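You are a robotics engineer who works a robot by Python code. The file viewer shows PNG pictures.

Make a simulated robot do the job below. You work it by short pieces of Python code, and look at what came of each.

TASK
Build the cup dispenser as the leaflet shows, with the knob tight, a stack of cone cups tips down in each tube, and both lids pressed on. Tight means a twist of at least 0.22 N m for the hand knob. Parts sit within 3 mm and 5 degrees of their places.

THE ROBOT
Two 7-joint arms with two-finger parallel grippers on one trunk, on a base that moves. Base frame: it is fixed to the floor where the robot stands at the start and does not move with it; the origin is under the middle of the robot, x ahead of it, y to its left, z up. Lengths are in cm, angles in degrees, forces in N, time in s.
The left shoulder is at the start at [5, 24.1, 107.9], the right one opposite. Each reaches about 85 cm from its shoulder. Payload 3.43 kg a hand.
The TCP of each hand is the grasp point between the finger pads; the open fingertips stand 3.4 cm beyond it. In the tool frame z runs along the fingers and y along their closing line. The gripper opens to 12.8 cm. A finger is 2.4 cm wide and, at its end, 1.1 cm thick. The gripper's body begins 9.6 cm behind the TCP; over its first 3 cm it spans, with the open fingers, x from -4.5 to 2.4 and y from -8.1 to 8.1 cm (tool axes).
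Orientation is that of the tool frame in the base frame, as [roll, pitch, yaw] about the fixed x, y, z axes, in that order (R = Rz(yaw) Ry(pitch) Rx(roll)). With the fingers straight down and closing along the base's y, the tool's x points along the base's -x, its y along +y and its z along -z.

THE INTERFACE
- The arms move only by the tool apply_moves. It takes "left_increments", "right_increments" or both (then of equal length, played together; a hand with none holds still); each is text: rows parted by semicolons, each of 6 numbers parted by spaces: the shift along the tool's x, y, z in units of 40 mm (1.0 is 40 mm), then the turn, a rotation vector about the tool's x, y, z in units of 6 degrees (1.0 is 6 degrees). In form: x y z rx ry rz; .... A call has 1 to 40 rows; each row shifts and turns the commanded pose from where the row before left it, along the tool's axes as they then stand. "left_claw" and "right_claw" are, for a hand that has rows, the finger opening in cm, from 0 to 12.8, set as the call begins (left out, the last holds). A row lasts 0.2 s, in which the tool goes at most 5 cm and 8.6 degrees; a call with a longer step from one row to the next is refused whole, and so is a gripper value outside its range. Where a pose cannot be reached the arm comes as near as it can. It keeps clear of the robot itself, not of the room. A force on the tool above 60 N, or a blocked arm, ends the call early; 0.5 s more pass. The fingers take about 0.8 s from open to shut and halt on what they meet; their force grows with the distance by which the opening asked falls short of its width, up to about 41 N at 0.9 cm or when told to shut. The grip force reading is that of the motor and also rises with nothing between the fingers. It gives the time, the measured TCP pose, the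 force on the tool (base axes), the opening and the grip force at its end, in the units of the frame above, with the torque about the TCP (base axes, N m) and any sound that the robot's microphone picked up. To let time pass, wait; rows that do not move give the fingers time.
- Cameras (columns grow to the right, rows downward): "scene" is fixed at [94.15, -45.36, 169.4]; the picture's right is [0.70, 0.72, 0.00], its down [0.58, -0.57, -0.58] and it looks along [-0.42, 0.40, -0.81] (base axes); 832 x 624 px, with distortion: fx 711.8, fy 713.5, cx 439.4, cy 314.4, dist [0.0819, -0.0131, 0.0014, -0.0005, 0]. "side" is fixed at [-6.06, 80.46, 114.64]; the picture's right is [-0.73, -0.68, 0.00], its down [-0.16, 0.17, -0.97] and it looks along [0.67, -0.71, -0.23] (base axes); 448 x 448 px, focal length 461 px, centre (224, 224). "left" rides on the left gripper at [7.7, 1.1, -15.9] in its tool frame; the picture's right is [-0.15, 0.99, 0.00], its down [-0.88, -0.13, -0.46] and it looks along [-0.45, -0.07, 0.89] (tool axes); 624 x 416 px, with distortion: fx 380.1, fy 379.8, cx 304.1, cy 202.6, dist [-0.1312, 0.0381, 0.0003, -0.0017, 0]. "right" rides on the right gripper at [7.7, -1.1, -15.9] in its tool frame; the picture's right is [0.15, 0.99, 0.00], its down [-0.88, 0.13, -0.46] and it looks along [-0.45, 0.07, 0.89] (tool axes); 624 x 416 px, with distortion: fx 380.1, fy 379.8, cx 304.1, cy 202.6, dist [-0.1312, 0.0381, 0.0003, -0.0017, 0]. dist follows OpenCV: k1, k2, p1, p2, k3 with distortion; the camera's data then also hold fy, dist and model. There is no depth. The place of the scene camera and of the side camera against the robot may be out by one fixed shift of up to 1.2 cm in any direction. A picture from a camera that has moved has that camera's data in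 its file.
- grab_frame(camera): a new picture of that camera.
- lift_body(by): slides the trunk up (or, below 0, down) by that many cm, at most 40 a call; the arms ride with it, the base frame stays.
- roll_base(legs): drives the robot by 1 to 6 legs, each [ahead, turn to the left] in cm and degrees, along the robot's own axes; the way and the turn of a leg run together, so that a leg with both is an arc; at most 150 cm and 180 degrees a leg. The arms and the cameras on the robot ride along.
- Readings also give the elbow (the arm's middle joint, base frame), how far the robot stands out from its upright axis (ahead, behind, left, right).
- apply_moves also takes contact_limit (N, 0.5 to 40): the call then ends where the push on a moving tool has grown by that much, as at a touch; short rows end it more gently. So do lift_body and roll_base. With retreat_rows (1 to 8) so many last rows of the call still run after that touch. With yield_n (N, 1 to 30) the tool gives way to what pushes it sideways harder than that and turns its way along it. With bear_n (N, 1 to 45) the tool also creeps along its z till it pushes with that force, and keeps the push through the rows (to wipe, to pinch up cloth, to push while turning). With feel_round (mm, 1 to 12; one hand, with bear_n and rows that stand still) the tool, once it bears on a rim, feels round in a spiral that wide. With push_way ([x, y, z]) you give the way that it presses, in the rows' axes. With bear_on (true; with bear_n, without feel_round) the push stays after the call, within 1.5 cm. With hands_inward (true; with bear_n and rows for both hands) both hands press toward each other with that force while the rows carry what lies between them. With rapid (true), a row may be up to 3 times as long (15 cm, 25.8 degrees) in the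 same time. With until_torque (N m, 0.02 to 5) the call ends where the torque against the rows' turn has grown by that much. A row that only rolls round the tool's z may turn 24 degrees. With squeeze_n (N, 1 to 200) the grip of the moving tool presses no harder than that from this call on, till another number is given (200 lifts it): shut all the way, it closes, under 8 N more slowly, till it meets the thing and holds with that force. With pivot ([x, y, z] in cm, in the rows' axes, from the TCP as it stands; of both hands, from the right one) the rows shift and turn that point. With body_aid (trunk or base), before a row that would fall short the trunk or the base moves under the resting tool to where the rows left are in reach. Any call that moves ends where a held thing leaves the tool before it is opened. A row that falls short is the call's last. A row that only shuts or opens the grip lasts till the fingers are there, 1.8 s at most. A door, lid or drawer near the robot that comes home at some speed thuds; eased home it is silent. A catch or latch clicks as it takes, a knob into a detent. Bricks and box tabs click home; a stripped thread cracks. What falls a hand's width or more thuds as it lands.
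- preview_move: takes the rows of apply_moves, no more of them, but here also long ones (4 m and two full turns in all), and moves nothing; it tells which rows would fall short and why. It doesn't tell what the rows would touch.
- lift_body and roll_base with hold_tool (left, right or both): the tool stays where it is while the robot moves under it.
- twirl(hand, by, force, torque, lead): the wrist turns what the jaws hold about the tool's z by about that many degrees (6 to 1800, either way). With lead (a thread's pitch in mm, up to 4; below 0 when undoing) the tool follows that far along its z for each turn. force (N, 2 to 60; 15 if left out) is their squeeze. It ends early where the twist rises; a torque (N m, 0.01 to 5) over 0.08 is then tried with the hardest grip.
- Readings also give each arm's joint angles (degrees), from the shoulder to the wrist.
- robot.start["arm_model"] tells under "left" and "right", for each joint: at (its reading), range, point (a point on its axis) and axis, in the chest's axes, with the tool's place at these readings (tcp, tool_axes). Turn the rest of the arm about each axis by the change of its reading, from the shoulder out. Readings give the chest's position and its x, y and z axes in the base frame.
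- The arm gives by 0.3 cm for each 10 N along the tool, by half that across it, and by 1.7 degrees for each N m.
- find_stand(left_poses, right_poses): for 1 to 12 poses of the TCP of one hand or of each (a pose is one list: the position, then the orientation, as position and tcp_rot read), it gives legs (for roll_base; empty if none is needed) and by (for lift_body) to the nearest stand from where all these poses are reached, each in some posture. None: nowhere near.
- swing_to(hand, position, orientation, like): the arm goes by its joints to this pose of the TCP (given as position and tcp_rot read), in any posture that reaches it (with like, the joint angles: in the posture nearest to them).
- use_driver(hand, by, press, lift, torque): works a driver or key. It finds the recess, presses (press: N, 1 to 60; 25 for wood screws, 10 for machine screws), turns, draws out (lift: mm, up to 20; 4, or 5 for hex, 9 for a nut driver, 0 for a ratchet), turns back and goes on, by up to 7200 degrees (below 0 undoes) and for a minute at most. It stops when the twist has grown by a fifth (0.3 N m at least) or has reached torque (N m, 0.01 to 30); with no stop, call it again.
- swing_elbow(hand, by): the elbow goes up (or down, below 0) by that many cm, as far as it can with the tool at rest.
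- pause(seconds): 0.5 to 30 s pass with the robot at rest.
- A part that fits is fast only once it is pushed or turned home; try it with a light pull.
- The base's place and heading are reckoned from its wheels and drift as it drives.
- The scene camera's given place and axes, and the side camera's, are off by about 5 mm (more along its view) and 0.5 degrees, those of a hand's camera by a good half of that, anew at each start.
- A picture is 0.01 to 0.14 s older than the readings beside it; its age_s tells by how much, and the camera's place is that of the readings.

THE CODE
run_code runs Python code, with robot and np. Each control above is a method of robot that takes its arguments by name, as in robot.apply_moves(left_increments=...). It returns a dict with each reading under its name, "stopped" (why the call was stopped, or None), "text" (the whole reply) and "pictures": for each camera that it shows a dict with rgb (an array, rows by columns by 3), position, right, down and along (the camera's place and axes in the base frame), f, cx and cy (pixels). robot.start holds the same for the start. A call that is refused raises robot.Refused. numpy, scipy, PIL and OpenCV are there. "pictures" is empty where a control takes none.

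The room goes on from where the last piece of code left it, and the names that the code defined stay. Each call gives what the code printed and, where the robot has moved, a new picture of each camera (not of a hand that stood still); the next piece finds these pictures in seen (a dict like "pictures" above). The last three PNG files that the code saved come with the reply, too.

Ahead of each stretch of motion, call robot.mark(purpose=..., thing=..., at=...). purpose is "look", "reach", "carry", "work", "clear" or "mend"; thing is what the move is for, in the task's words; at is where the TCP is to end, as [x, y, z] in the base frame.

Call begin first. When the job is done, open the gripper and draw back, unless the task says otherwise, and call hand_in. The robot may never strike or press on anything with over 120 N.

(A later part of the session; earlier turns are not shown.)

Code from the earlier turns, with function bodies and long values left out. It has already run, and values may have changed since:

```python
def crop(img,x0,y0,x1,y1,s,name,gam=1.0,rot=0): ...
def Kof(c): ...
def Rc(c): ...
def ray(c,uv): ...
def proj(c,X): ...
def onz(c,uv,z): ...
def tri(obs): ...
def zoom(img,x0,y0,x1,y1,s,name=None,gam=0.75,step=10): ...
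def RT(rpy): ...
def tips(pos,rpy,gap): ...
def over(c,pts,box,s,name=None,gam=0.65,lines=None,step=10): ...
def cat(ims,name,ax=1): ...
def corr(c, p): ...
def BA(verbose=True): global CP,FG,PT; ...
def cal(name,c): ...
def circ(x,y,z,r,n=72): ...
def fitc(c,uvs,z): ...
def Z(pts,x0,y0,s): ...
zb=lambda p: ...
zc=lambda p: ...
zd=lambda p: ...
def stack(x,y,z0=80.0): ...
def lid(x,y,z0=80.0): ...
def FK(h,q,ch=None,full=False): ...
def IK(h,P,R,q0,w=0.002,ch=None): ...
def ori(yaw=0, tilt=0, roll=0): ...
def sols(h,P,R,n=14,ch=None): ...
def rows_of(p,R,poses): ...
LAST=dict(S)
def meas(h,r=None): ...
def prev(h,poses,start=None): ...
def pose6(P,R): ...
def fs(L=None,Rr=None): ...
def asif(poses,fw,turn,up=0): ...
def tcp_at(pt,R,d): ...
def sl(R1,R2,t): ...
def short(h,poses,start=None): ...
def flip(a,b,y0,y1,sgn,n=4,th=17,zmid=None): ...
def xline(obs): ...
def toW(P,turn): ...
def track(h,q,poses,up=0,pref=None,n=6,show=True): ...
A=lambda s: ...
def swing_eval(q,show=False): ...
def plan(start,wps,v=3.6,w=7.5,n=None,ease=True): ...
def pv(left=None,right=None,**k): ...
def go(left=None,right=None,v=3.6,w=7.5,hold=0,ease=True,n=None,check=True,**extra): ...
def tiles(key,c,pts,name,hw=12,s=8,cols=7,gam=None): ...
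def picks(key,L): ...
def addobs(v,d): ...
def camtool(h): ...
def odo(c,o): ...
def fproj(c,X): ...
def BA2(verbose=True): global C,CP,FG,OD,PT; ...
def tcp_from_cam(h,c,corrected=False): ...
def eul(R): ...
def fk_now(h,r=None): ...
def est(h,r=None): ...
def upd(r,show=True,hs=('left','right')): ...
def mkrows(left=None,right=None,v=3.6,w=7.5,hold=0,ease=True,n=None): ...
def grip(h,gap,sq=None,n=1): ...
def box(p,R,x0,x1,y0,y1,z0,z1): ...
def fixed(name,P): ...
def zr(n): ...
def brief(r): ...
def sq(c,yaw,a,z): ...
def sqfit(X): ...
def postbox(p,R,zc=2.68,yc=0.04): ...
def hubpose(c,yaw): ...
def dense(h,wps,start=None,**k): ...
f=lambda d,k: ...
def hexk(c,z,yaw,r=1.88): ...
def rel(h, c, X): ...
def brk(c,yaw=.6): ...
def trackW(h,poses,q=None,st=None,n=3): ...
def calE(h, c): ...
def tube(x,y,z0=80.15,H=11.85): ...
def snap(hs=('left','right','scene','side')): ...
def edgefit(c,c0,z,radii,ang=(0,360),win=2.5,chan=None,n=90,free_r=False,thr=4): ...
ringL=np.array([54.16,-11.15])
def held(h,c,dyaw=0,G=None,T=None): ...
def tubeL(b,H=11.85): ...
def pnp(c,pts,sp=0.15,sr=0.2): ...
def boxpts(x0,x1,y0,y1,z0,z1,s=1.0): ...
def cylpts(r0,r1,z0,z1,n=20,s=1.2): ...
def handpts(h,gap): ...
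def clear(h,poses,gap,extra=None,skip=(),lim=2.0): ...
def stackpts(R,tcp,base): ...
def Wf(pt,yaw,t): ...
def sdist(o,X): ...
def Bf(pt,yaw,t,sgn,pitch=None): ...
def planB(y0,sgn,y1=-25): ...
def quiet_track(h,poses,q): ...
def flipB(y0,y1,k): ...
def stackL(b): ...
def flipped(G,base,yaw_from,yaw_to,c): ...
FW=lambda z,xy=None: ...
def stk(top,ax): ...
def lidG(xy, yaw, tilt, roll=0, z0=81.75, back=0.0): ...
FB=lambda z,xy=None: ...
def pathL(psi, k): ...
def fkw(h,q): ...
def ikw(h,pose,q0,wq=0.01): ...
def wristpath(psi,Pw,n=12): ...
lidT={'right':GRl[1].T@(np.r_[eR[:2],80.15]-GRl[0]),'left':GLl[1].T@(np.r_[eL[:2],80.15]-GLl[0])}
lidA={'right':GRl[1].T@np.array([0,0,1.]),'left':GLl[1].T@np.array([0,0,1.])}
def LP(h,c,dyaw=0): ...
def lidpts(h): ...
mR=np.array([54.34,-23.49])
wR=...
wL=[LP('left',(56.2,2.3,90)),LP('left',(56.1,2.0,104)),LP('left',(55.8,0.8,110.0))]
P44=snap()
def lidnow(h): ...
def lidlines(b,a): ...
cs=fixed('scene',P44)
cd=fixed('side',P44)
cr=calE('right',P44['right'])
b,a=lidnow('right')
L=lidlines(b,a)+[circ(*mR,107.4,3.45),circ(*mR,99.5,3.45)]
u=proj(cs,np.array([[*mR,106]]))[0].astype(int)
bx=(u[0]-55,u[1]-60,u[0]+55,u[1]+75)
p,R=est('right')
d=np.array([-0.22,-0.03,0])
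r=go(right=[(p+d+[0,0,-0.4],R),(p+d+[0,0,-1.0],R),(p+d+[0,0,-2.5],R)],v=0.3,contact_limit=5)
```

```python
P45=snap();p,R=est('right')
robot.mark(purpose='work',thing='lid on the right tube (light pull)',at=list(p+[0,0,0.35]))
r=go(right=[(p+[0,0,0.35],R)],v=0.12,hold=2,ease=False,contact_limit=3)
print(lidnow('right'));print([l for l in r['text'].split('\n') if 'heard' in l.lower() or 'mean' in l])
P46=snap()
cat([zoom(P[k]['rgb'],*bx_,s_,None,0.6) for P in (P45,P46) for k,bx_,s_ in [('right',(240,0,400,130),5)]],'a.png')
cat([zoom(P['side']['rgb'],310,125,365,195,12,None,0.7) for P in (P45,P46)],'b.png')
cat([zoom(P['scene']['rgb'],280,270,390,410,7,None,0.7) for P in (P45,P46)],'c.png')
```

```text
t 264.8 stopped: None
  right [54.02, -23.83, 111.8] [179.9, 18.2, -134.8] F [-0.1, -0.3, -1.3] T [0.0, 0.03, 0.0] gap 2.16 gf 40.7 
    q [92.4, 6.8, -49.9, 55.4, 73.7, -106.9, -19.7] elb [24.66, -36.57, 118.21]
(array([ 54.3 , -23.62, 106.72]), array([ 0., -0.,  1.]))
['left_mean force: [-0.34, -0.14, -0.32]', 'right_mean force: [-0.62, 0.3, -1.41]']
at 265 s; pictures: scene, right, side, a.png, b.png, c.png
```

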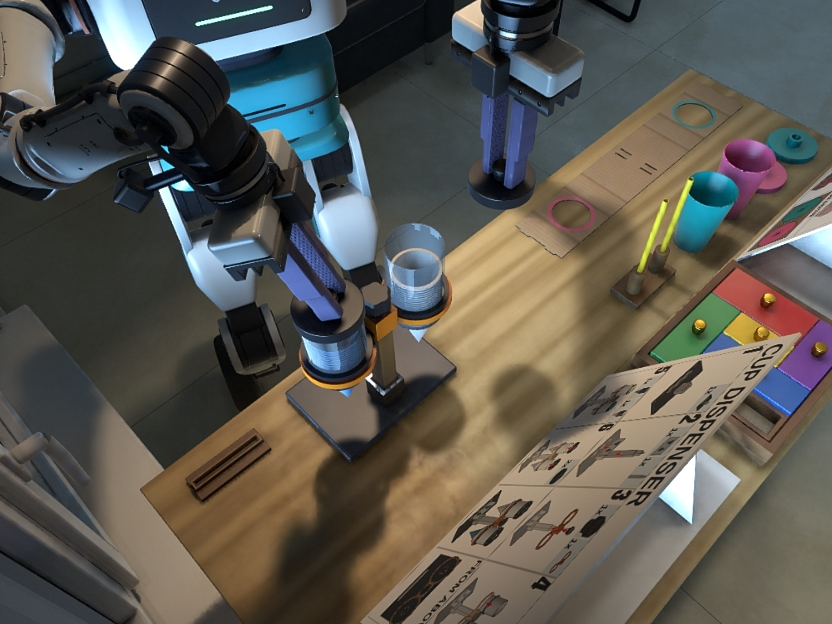

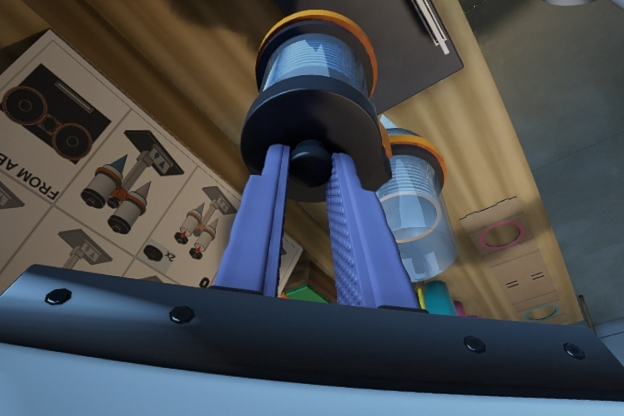

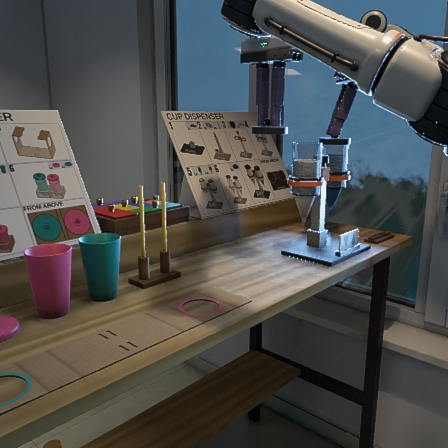

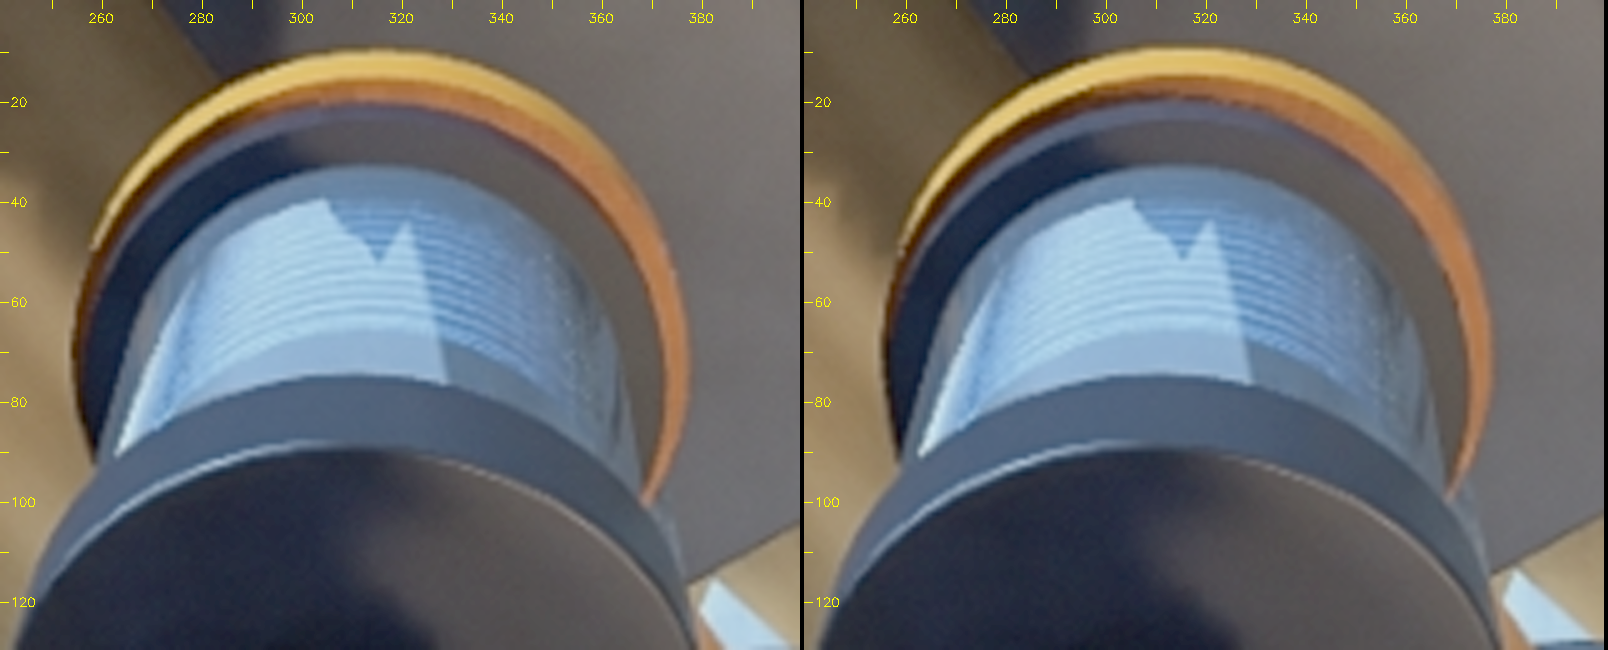

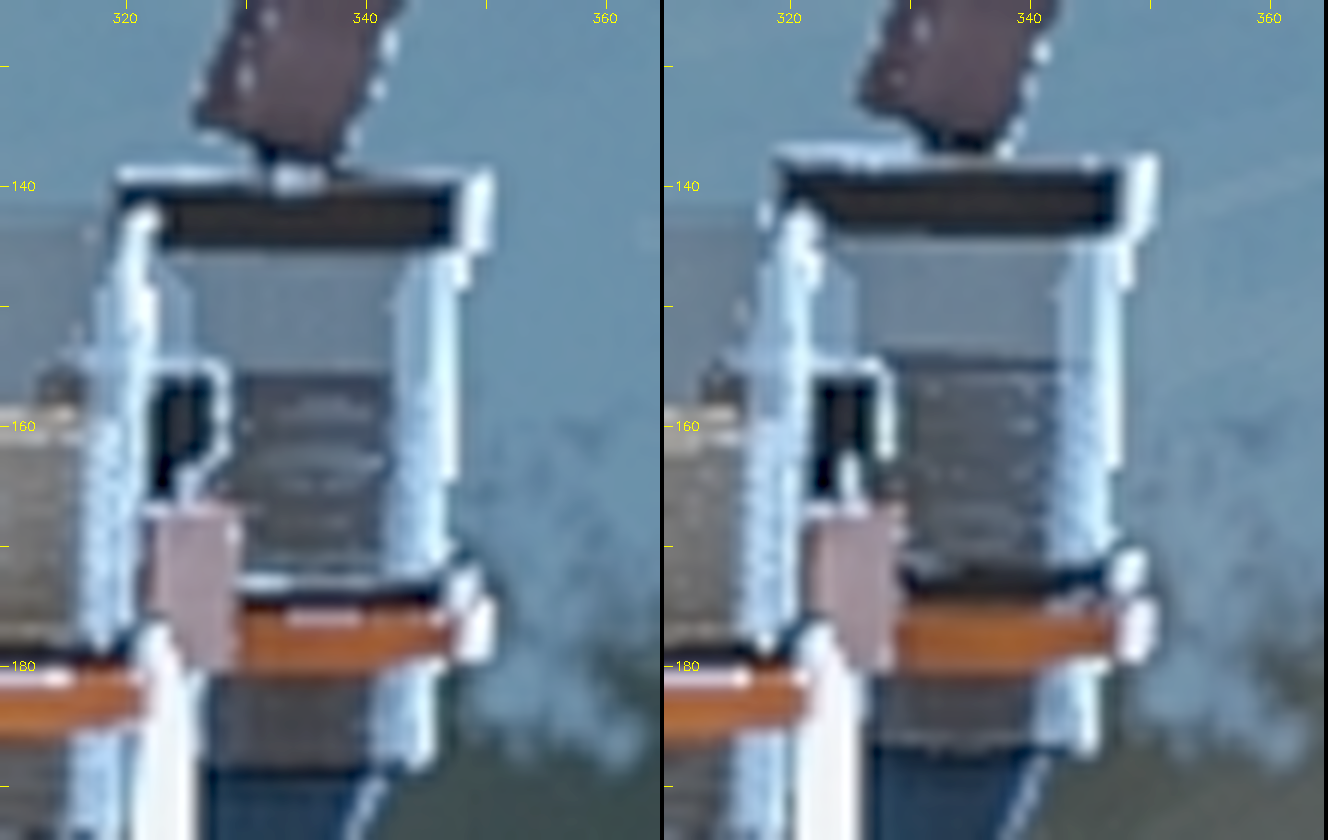

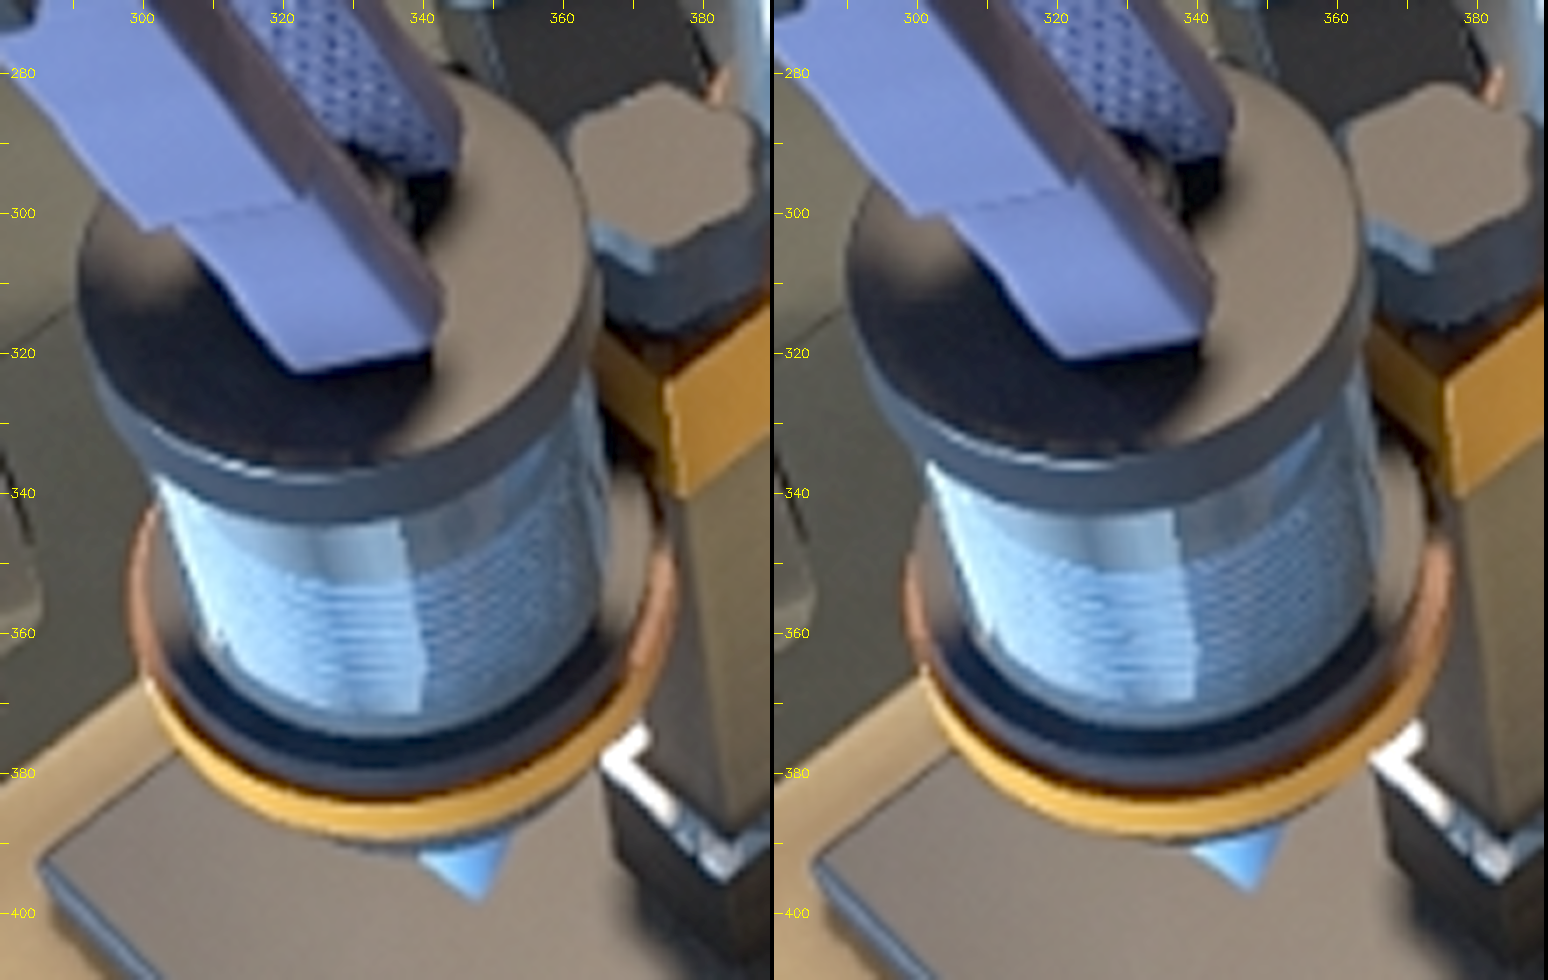

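```python
p,R=est('right')
robot.mark(purpose='work',thing='lid on the right tube (press home)',at=list(p+[0,0,-0.4]))
r=go(right=[(p+[0,0,-1.1],R)],v=0.15,ease=False,contact_limit=12)
print(lidnow('right'));print([l for l in r['text'].split('\n') if 'heard' in l.lower() or 'mean' in l])
```

```text
t 267.1 stopped: stopped in row 8 (right hand): the force on the tool changed by as much as was asked; the commanded pose now lies on the row's line, as far along as the tool got
  right [53.99, -23.86, 111.39] [-179.8, 18.5, -134.8] F [0.7, 0.1, 1.0] T [0.01, 0.02, 0.0] gap 2.16 gf 40.9 
    q [91.5, 7.5, -49.7, 57.2, 73.5, -106.7, -19.2] elb [24.64, -37.27, 117.63]
(array([ 54.24, -23.65, 106.35]), array([-0.01, -0.  ,  1.  ]))
[]
at 267 s; pictures: scene, right, side
```

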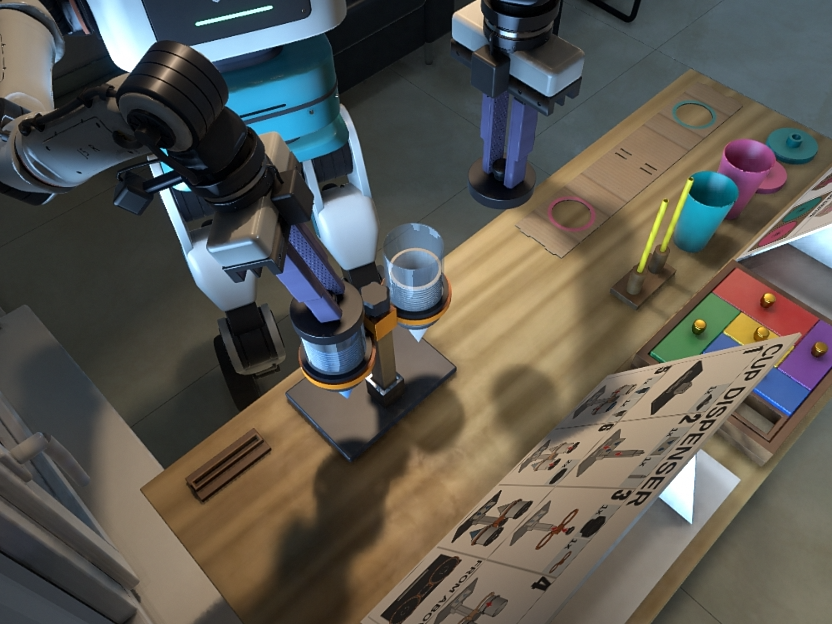

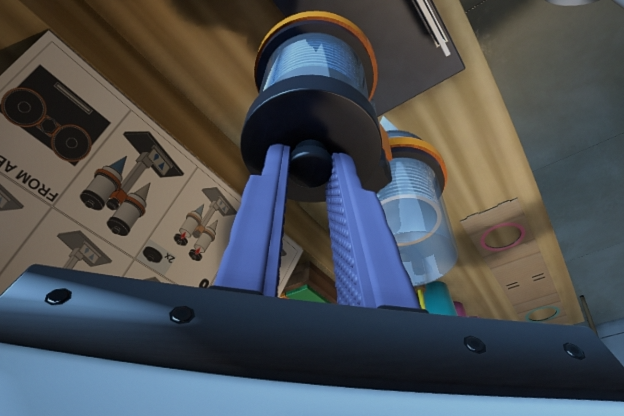

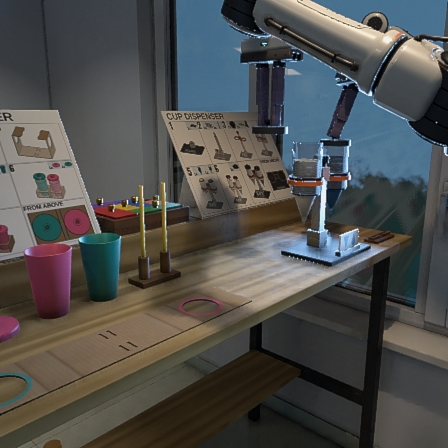

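```python
P47=snap();cs=fixed('scene',P47)
mLm=edgefit(cs,ringL,107.4,[3.45],[(50,215)],win=3,thr=2);print(mLm);mL=mLm[:2]
p,R=est('right')
robot.mark(purpose='clear',thing='lid on the right tube',at=list(p))
r=robot.apply_moves(right_increments=zr(2),right_claw=5.5);upd(r,True,['right'])
p,R=est('right')
wR=[(p+[-0.5,-0.5,3.2],R),((48,-30,117),ori(42,28,0)),((42,-35,115),ori(35,40,0))]
wL=[LP('left',(55.0,-5,110.2)),LP('left',(54.2,-10.4,109.9)),LP('left',(*mL,108.4))]
print(dense('right',wR));PL=plan(est('right'),wR);clear('right',PL,5.5,skip=('white','blue','lidR','lidRk'),lim=4);trackW('right',PL,n=3)
```

```text
[ 54.08 -11.22   0.     0.03  90.  ]
t 268.0 stopped: None
  right [54.06, -23.76, 111.38] [-179.9, 18.5, -134.8] F [-0.2, 0.6, 0.1] T [0.02, 0.01, -0.01] gap 5.56 gf 0.1 
    q [91.4, 7.3, -49.7, 57.1, 73.4, -106.5, -19.2] elb [24.7, -37.27, 117.81]
8 rows: every row is in reach
   close: [((1.52, 0), ('fing', 'tubeR'))]
   0 q [  93.    7.  -50.   56.   74. -107.  -20.] elb [ 25. -37. 119.] wr [ 49. -29. 135.] err 0.0
   3 q [  92.   20.  -44.   71.   81. -109.  -14.] elb [ 21. -43. 118.] wr [ 42. -36. 138.] err 0.0
   6 q [  77.   41.  -34.   97.   88. -100.   -5.] elb [ 12. -51. 112.] wr [ 31. -43. 134.] err 0.0
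   7 q [ 74.  44. -32. 100.  89. -98.  -5.] elb [ 11. -52. 111.] wr [ 30. -44. 133.] err 0.0
   elbow y range -51.5 -37.0
at 268 s; pictures: scene, right, side
```

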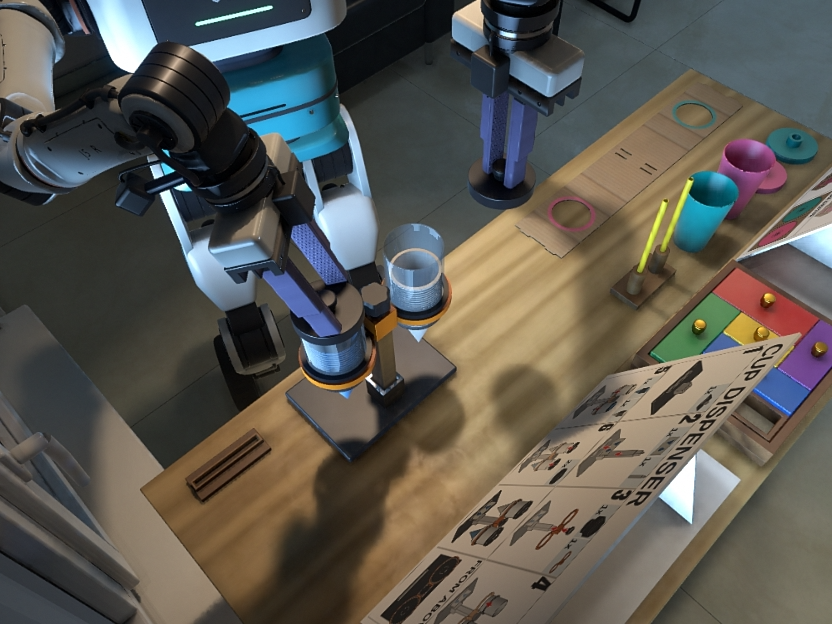

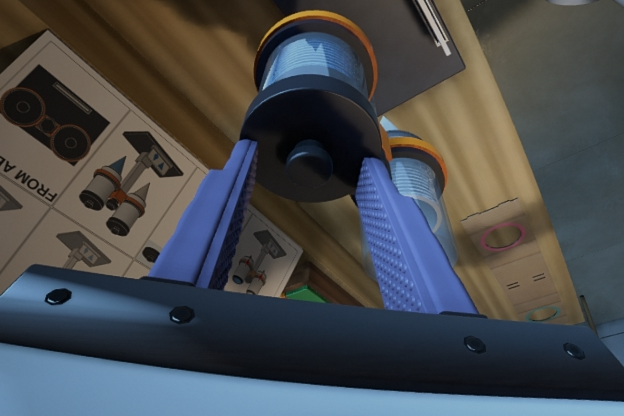

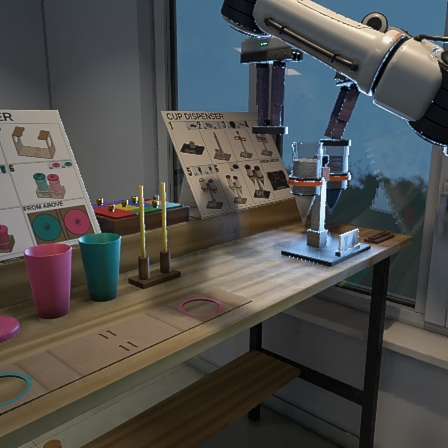

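```python
p,R=est('right')
wR=[(p+[-0.4,-0.4,3.2],R),((51.5,-29,118),ori(41,30,0)),((49,-34,121),ori(35,42,0))]
PL=plan(est('right'),wR);clear('right',PL,5.5,skip=('white','blue','lidR','lidRk'),lim=4);qe=trackW('right',PL,n=3)
ey=(FK('right',qe,np.zeros(3),True)[2]@np.array(LAST['chest axes'])+LAST['chest position'])[3][1];print(ey)
if ey>-48:
    robot.mark(purpose='carry',thing='lid for the left tube',at=list(wL[-1][0]))
    r=go(left=wL,right=wR,v=2.5,w=6)
    P48=snap()
    cs=fixed('scene',P48);cd=fixed('side',P48);cl=calE('left',P48['left'])
    b,a=lidnow('left');print(b,a)
    L=lidlines(b,a)+[circ(*mL,107.4,3.45),circ(*mL,99.5,3.45)]
    u=proj(cs,np.array([[*mL,106]]))[0].astype(int);bx=(u[0]-55,u[1]-60,u[0]+55,u[1]+75)
    cat([over(cs,None,bx,7,None,0.6,L),over(cs,None,bx,7,None,0.6,None)],'a.png')
    cat([over(cl,None,(220,30,390,245),5,None,0.55,L),over(cl,None,(220,30,390,245),5,None,0.55,None)],'b.png')
    cat([over(cd,None,(280,122,335,195),14,None,0.7,L),over(cd,None,(280,122,335,195),14,None,0.7,None)],'c.png')
    print(edgefit(cs,b,b[2]+1.35,[3.8],[(170,280)],win=3,thr=2),edgefit(cs,b,b[2],[3.8],[(-100,40)],win=3,thr=2))
```

```text
close: [((1.5, 0), ('fing', 'tubeR'))]
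   0 q [  93.    7.  -50.   56.   74. -107.  -19.] elb [ 25. -37. 119.] wr [ 49. -29. 135.] err 0.0
   3 q [  92.   19.  -43.   67.   80. -105.  -15.] elb [ 21. -43. 118.] wr [ 43. -37. 138.] err 0.0
   6 q [ 87.  31. -36.  80.  84. -99. -10.] elb [ 17. -48. 116.] wr [ 36. -43. 139.] err 0.0
   elbow y range -47.7 -36.8
-47.691782174550305
t 270.3 stopped: None
  left [53.98, -11.03, 113.02] [179.8, 0.0, 90.1] F [-0.8, 0.9, 0.0] T [0.0, -0.03, -0.02] gap 2.2 gf 40.5 
    q [117.2, 9.8, -98.8, 54.4, 114.1, -102.2, -24.8] elb [39.77, 14.56, 129.43]
  right [49.01, -34.16, 121.21] [179.9, 41.8, -145.3] F [0.1, -0.8, -0.1] T [-0.02, 0.04, 0.0] gap 5.56 gf 0.1 
    q [89.4, 32.9, -40.5, 79.1, 86.8, -96.9, -9.8] elb [16.42, -48.16, 116.93]
[ 54.02 -11.25 108.29] [-0. -0.  1.]
[ 53.87 -11.23   0.     0.04  81.  ] [ 53.99 -11.32   0.     0.05  87.  ]
at 270 s; pictures: scene, right, left, side, a.png, b.png, c.png
```

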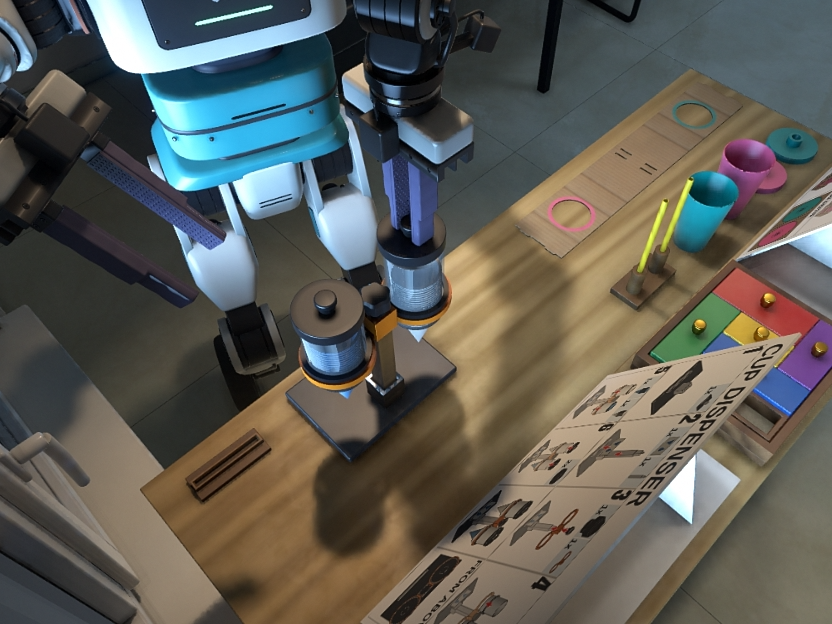

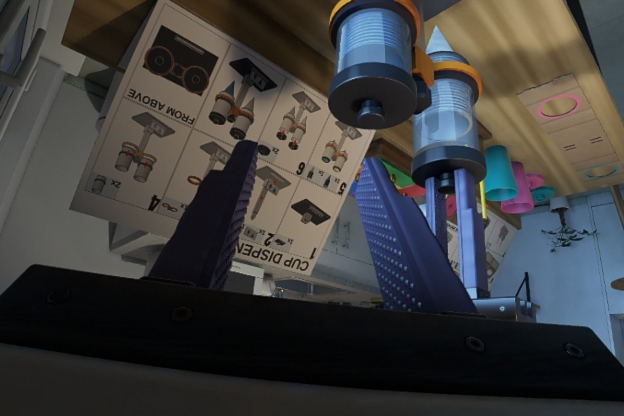

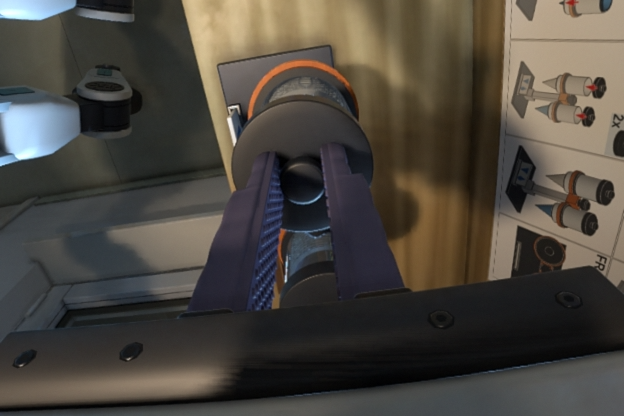

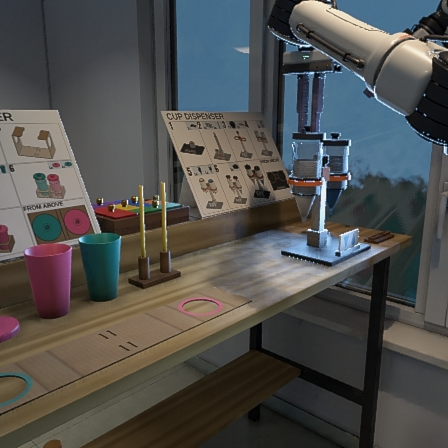

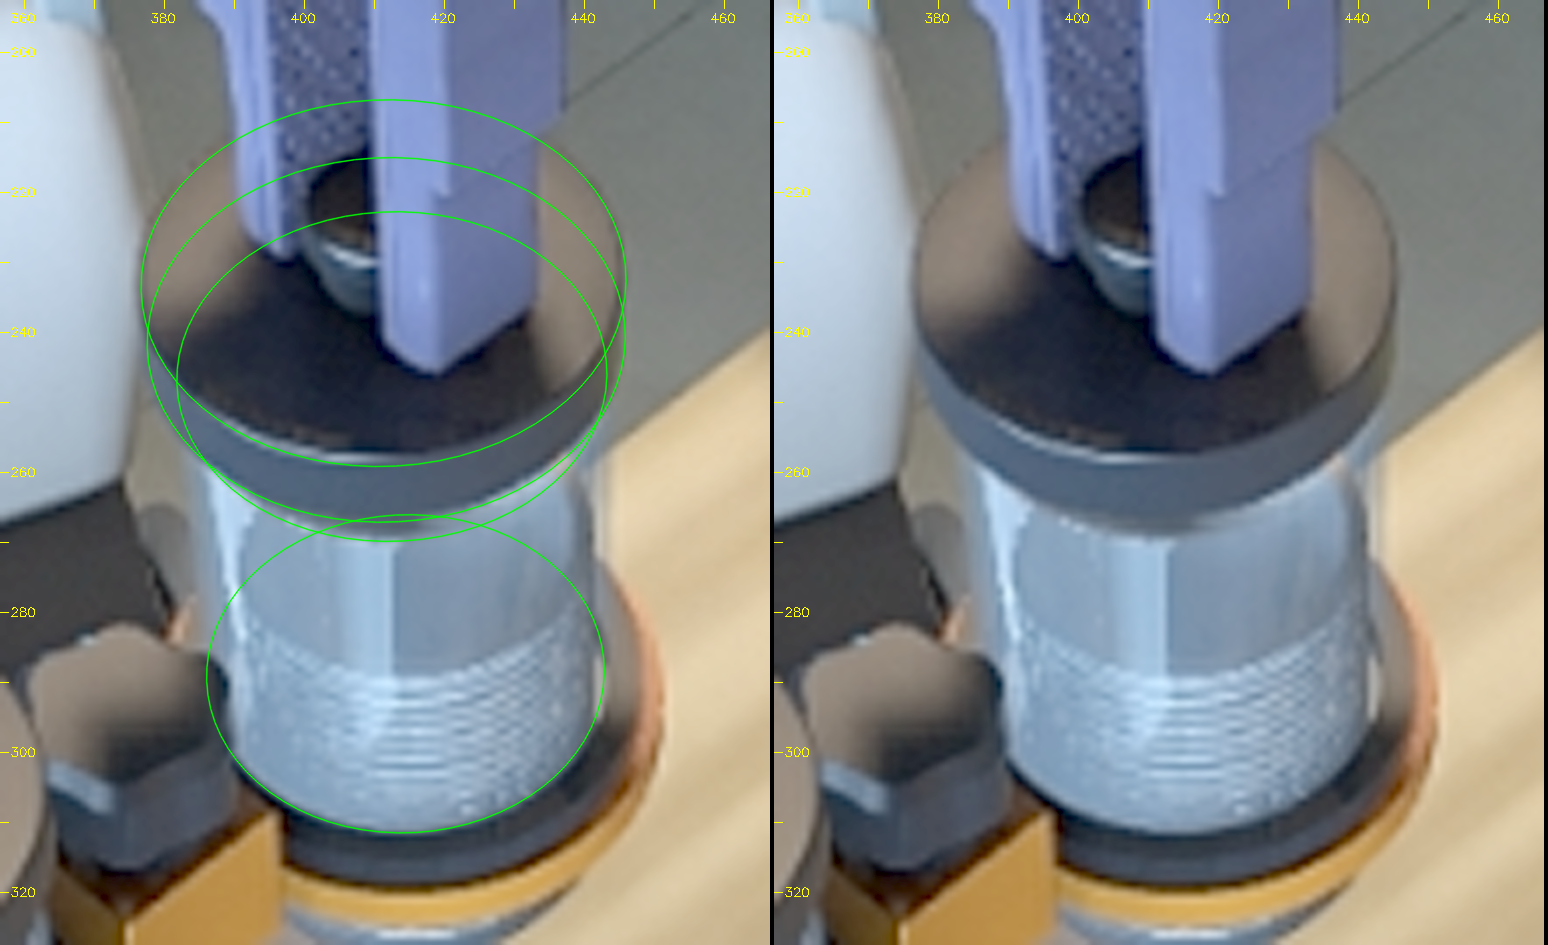

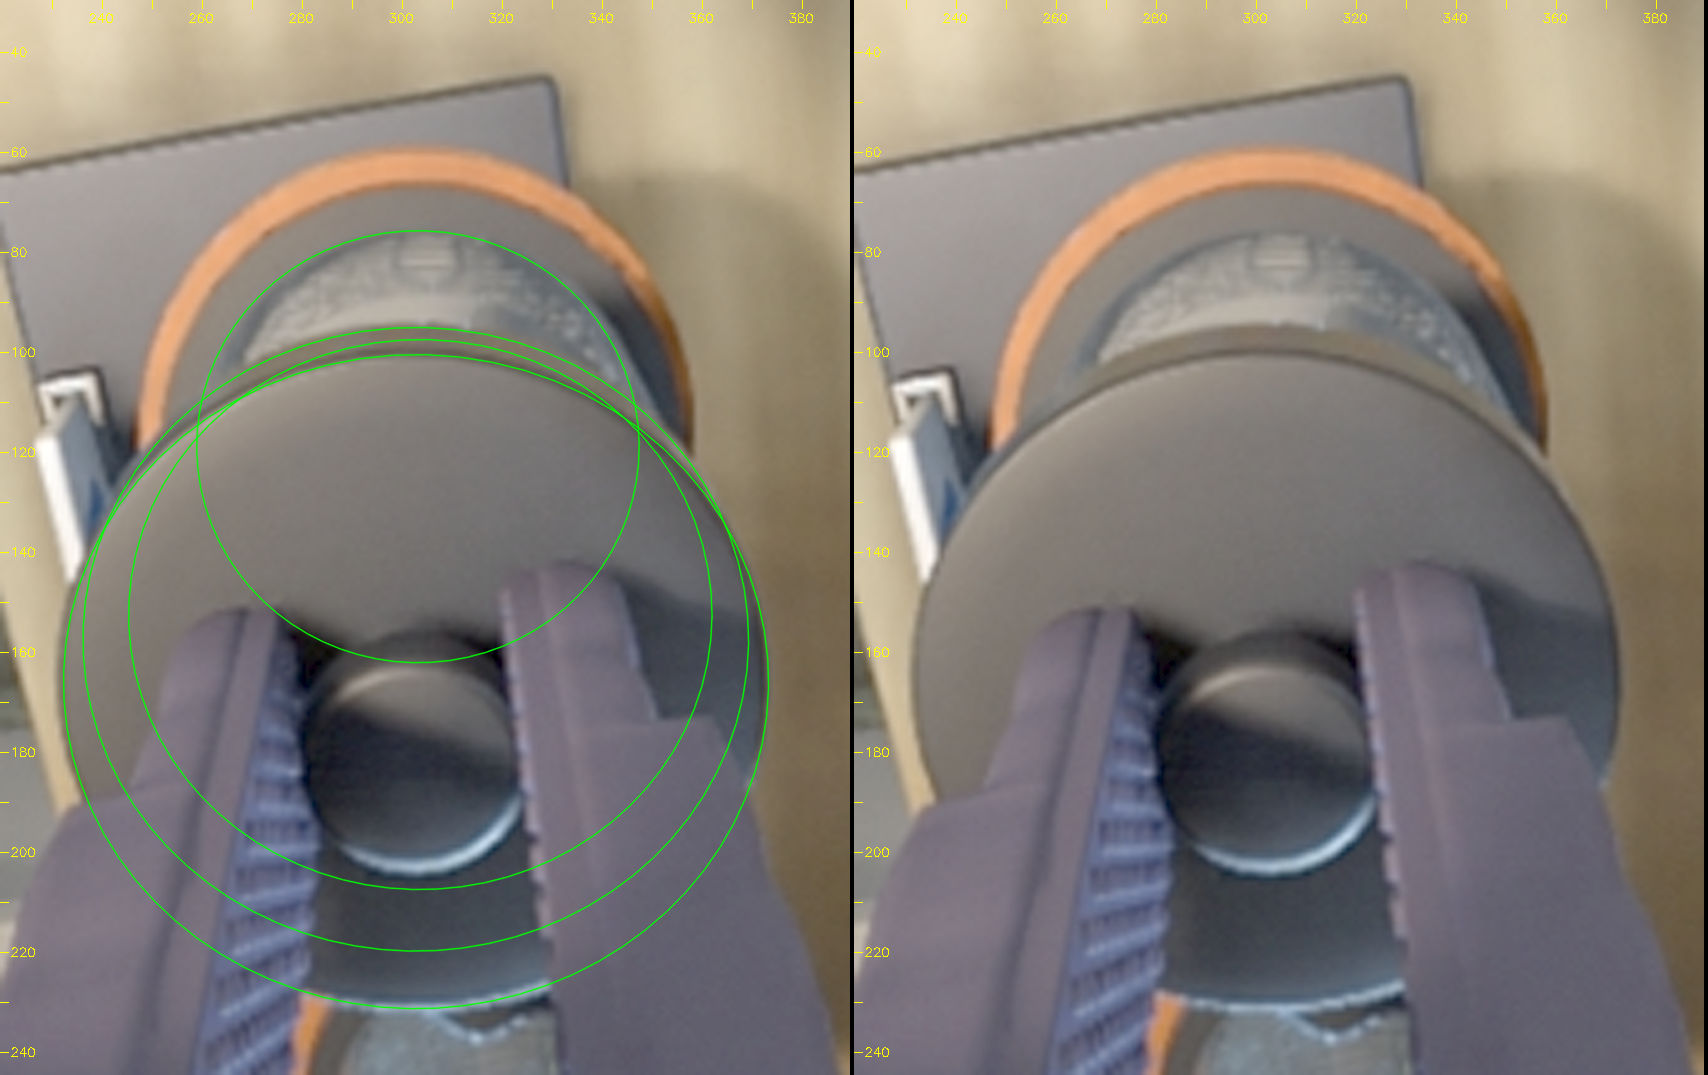

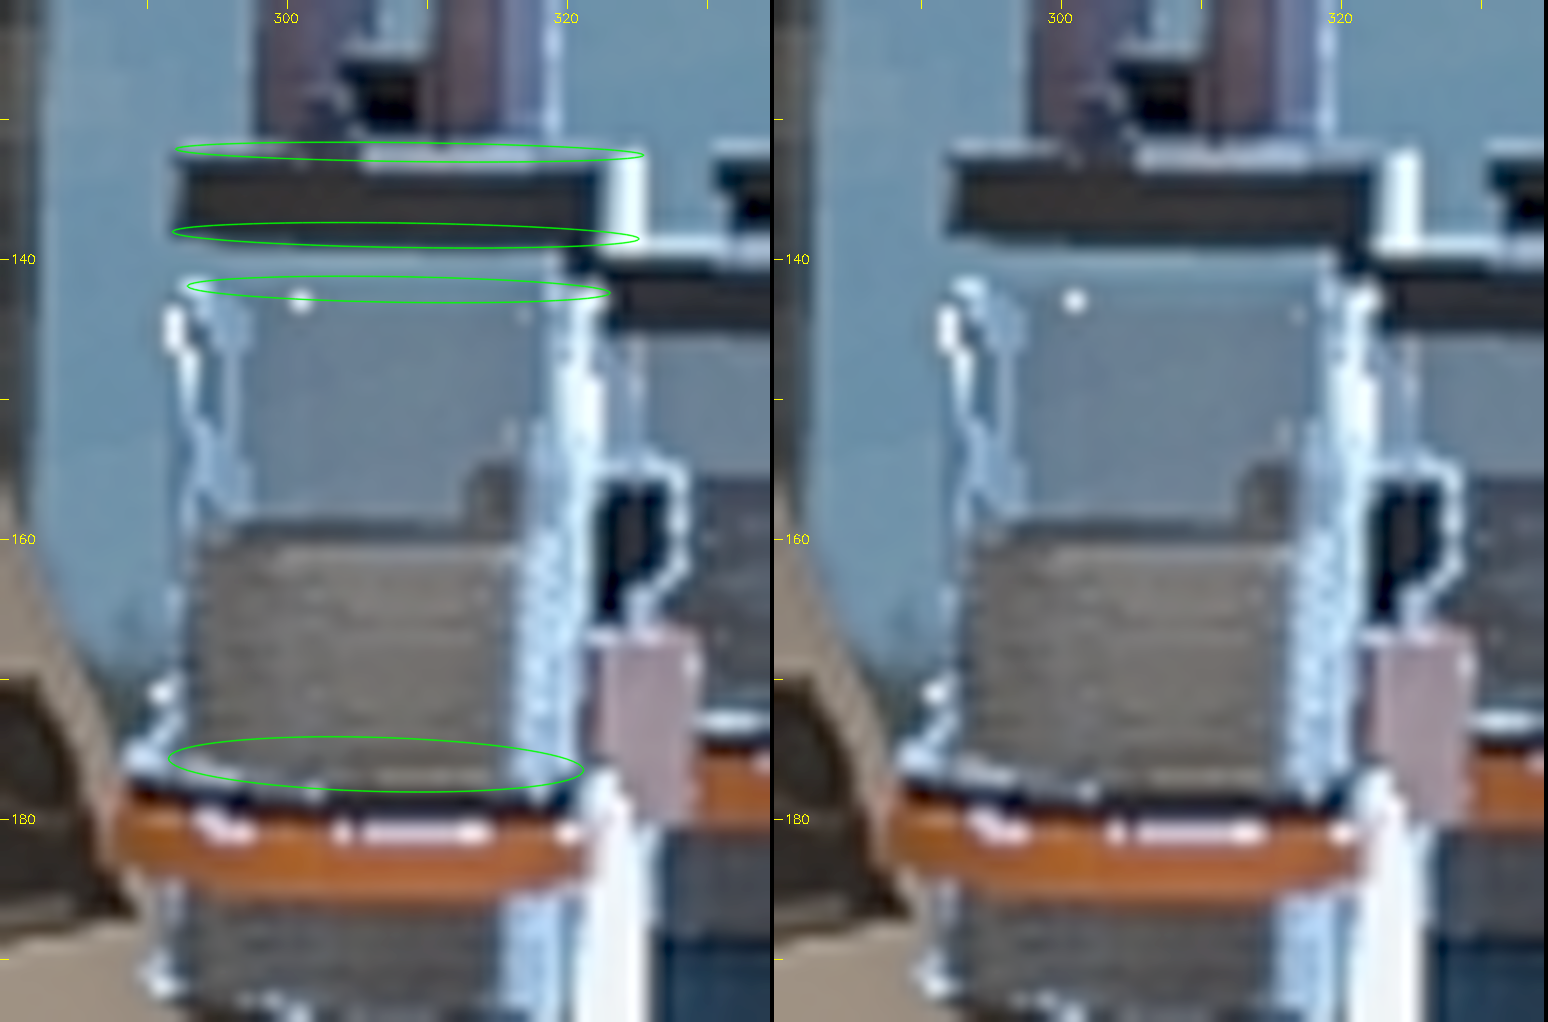

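```python
p,R=est('left');d=np.array([0.1,0.03,0])
robot.mark(purpose='work',thing='lid for the left tube (set on and press)',at=list(p+d+[0,0,-2.0]))
r=go(left=[(p+d+[0,0,-0.4],R),(p+d+[0,0,-1.0],R),(p+d+[0,0,-2.5],R)],v=0.3,contact_limit=6)
print(lidnow('left'));print([l for l in r['text'].split('\n') if 'sound' in l.lower() or 'heard' in l.lower()])
```

```text
t 272.2 stopped: stopped in row 7 (left hand): the force on the tool changed by as much as was asked; the commanded pose now lies on the row's line, as far along as the tool got
  left [54.04, -10.81, 112.19] [179.6, 0.2, 90.1] F [0.0, 0.7, 2.0] T [-0.02, -0.01, 0.03] gap 2.2 gf 40.8 
    q [116.4, 11.2, -98.5, 56.9, 113.2, -101.2, -23.8] elb [40.68, 15.51, 129.22]
(array([ 54.16, -11.  , 107.41]), array([-0.,  0.,  1.]))
[]
at 272 s; pictures: scene, left, side
```

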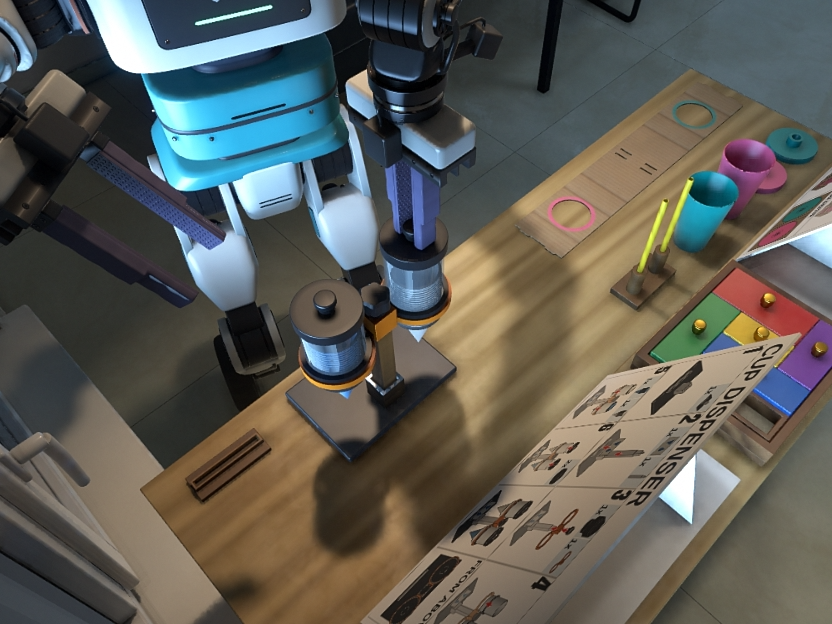

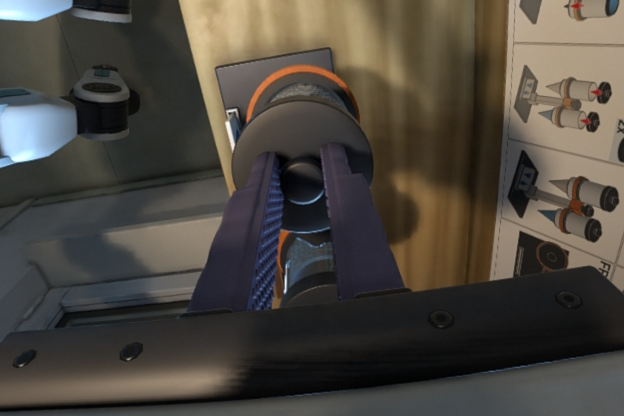

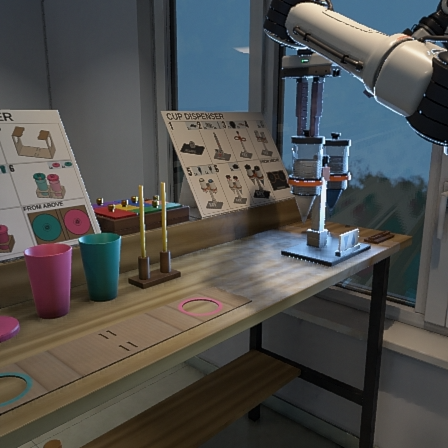

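```python
P49=snap()
cs=fixed('scene',P49);cd=fixed('side',P49);cl=calE('left',P49['left']);cr=calE('right',P49['right'])
b,a=lidnow('left');print(b,a)
L=lidlines(b,a)+[circ(*mL,107.4,3.45),circ(*mL,99.5,3.45)]
u=proj(cs,np.array([[*mL,106]]))[0].astype(int);bx=(u[0]-55,u[1]-60,u[0]+55,u[1]+75)
cat([over(cs,None,bx,7,None,0.6,L),over(cs,None,bx,7,None,0.6,None)],'a.png')
cat([over(cl,None,(220,40,390,160),5,None,0.55,L),over(cl,None,(220,40,390,160),5,None,0.55,None)],'b.png')
cat([over(cr,None,(400,50,500,190),8,None,0.55,L),over(cr,None,(400,50,500,190),8,None,0.55,None)],'c.png')
for P in (P48,P49):
    c_=fixed('scene',P);z_=108.29 if P is P48 else b[2]
    print(edgefit(c_,b,z_+1.35,[3.8,3.8],[(190,260),(40,110)],win=3,thr=2),edgefit(c_,b,z_,[3.8],[(-110,40)],win=3,thr=2),'collar',edgefit(c_,mL,99.5,[3.45],[(-100,30)],win=3,thr=2))
print('collar in left cam',edgefit(cl,mL,99.5,[3.45],[(30,150)],win=4,thr=2),edgefit(cl,mL,99.0,[4.05],[(20,160)],win=5,thr=2,chan=[1,0,-1]))
```

```text
[ 54.11 -10.96 107.44] [-0.  0.  1.]
[ 53.92 -11.26   0.     0.05 156.  ] [ 53.99 -11.31   0.     0.04  89.  ] collar [ 54.1  -11.18   0.     0.02  90.  ]
[ 54.01 -10.93   0.     0.04 123.  ] [ 54.02 -10.98   0.     0.02  87.  ] collar [ 54.09 -11.21   0.     0.02  90.  ]
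collar in left cam [ 54.3  -11.49   0.     0.08  85.  ] [ 54.2  -11.22   0.     0.01  84.  ]
at 272 s; pictures: a.png, b.png, c.png
```

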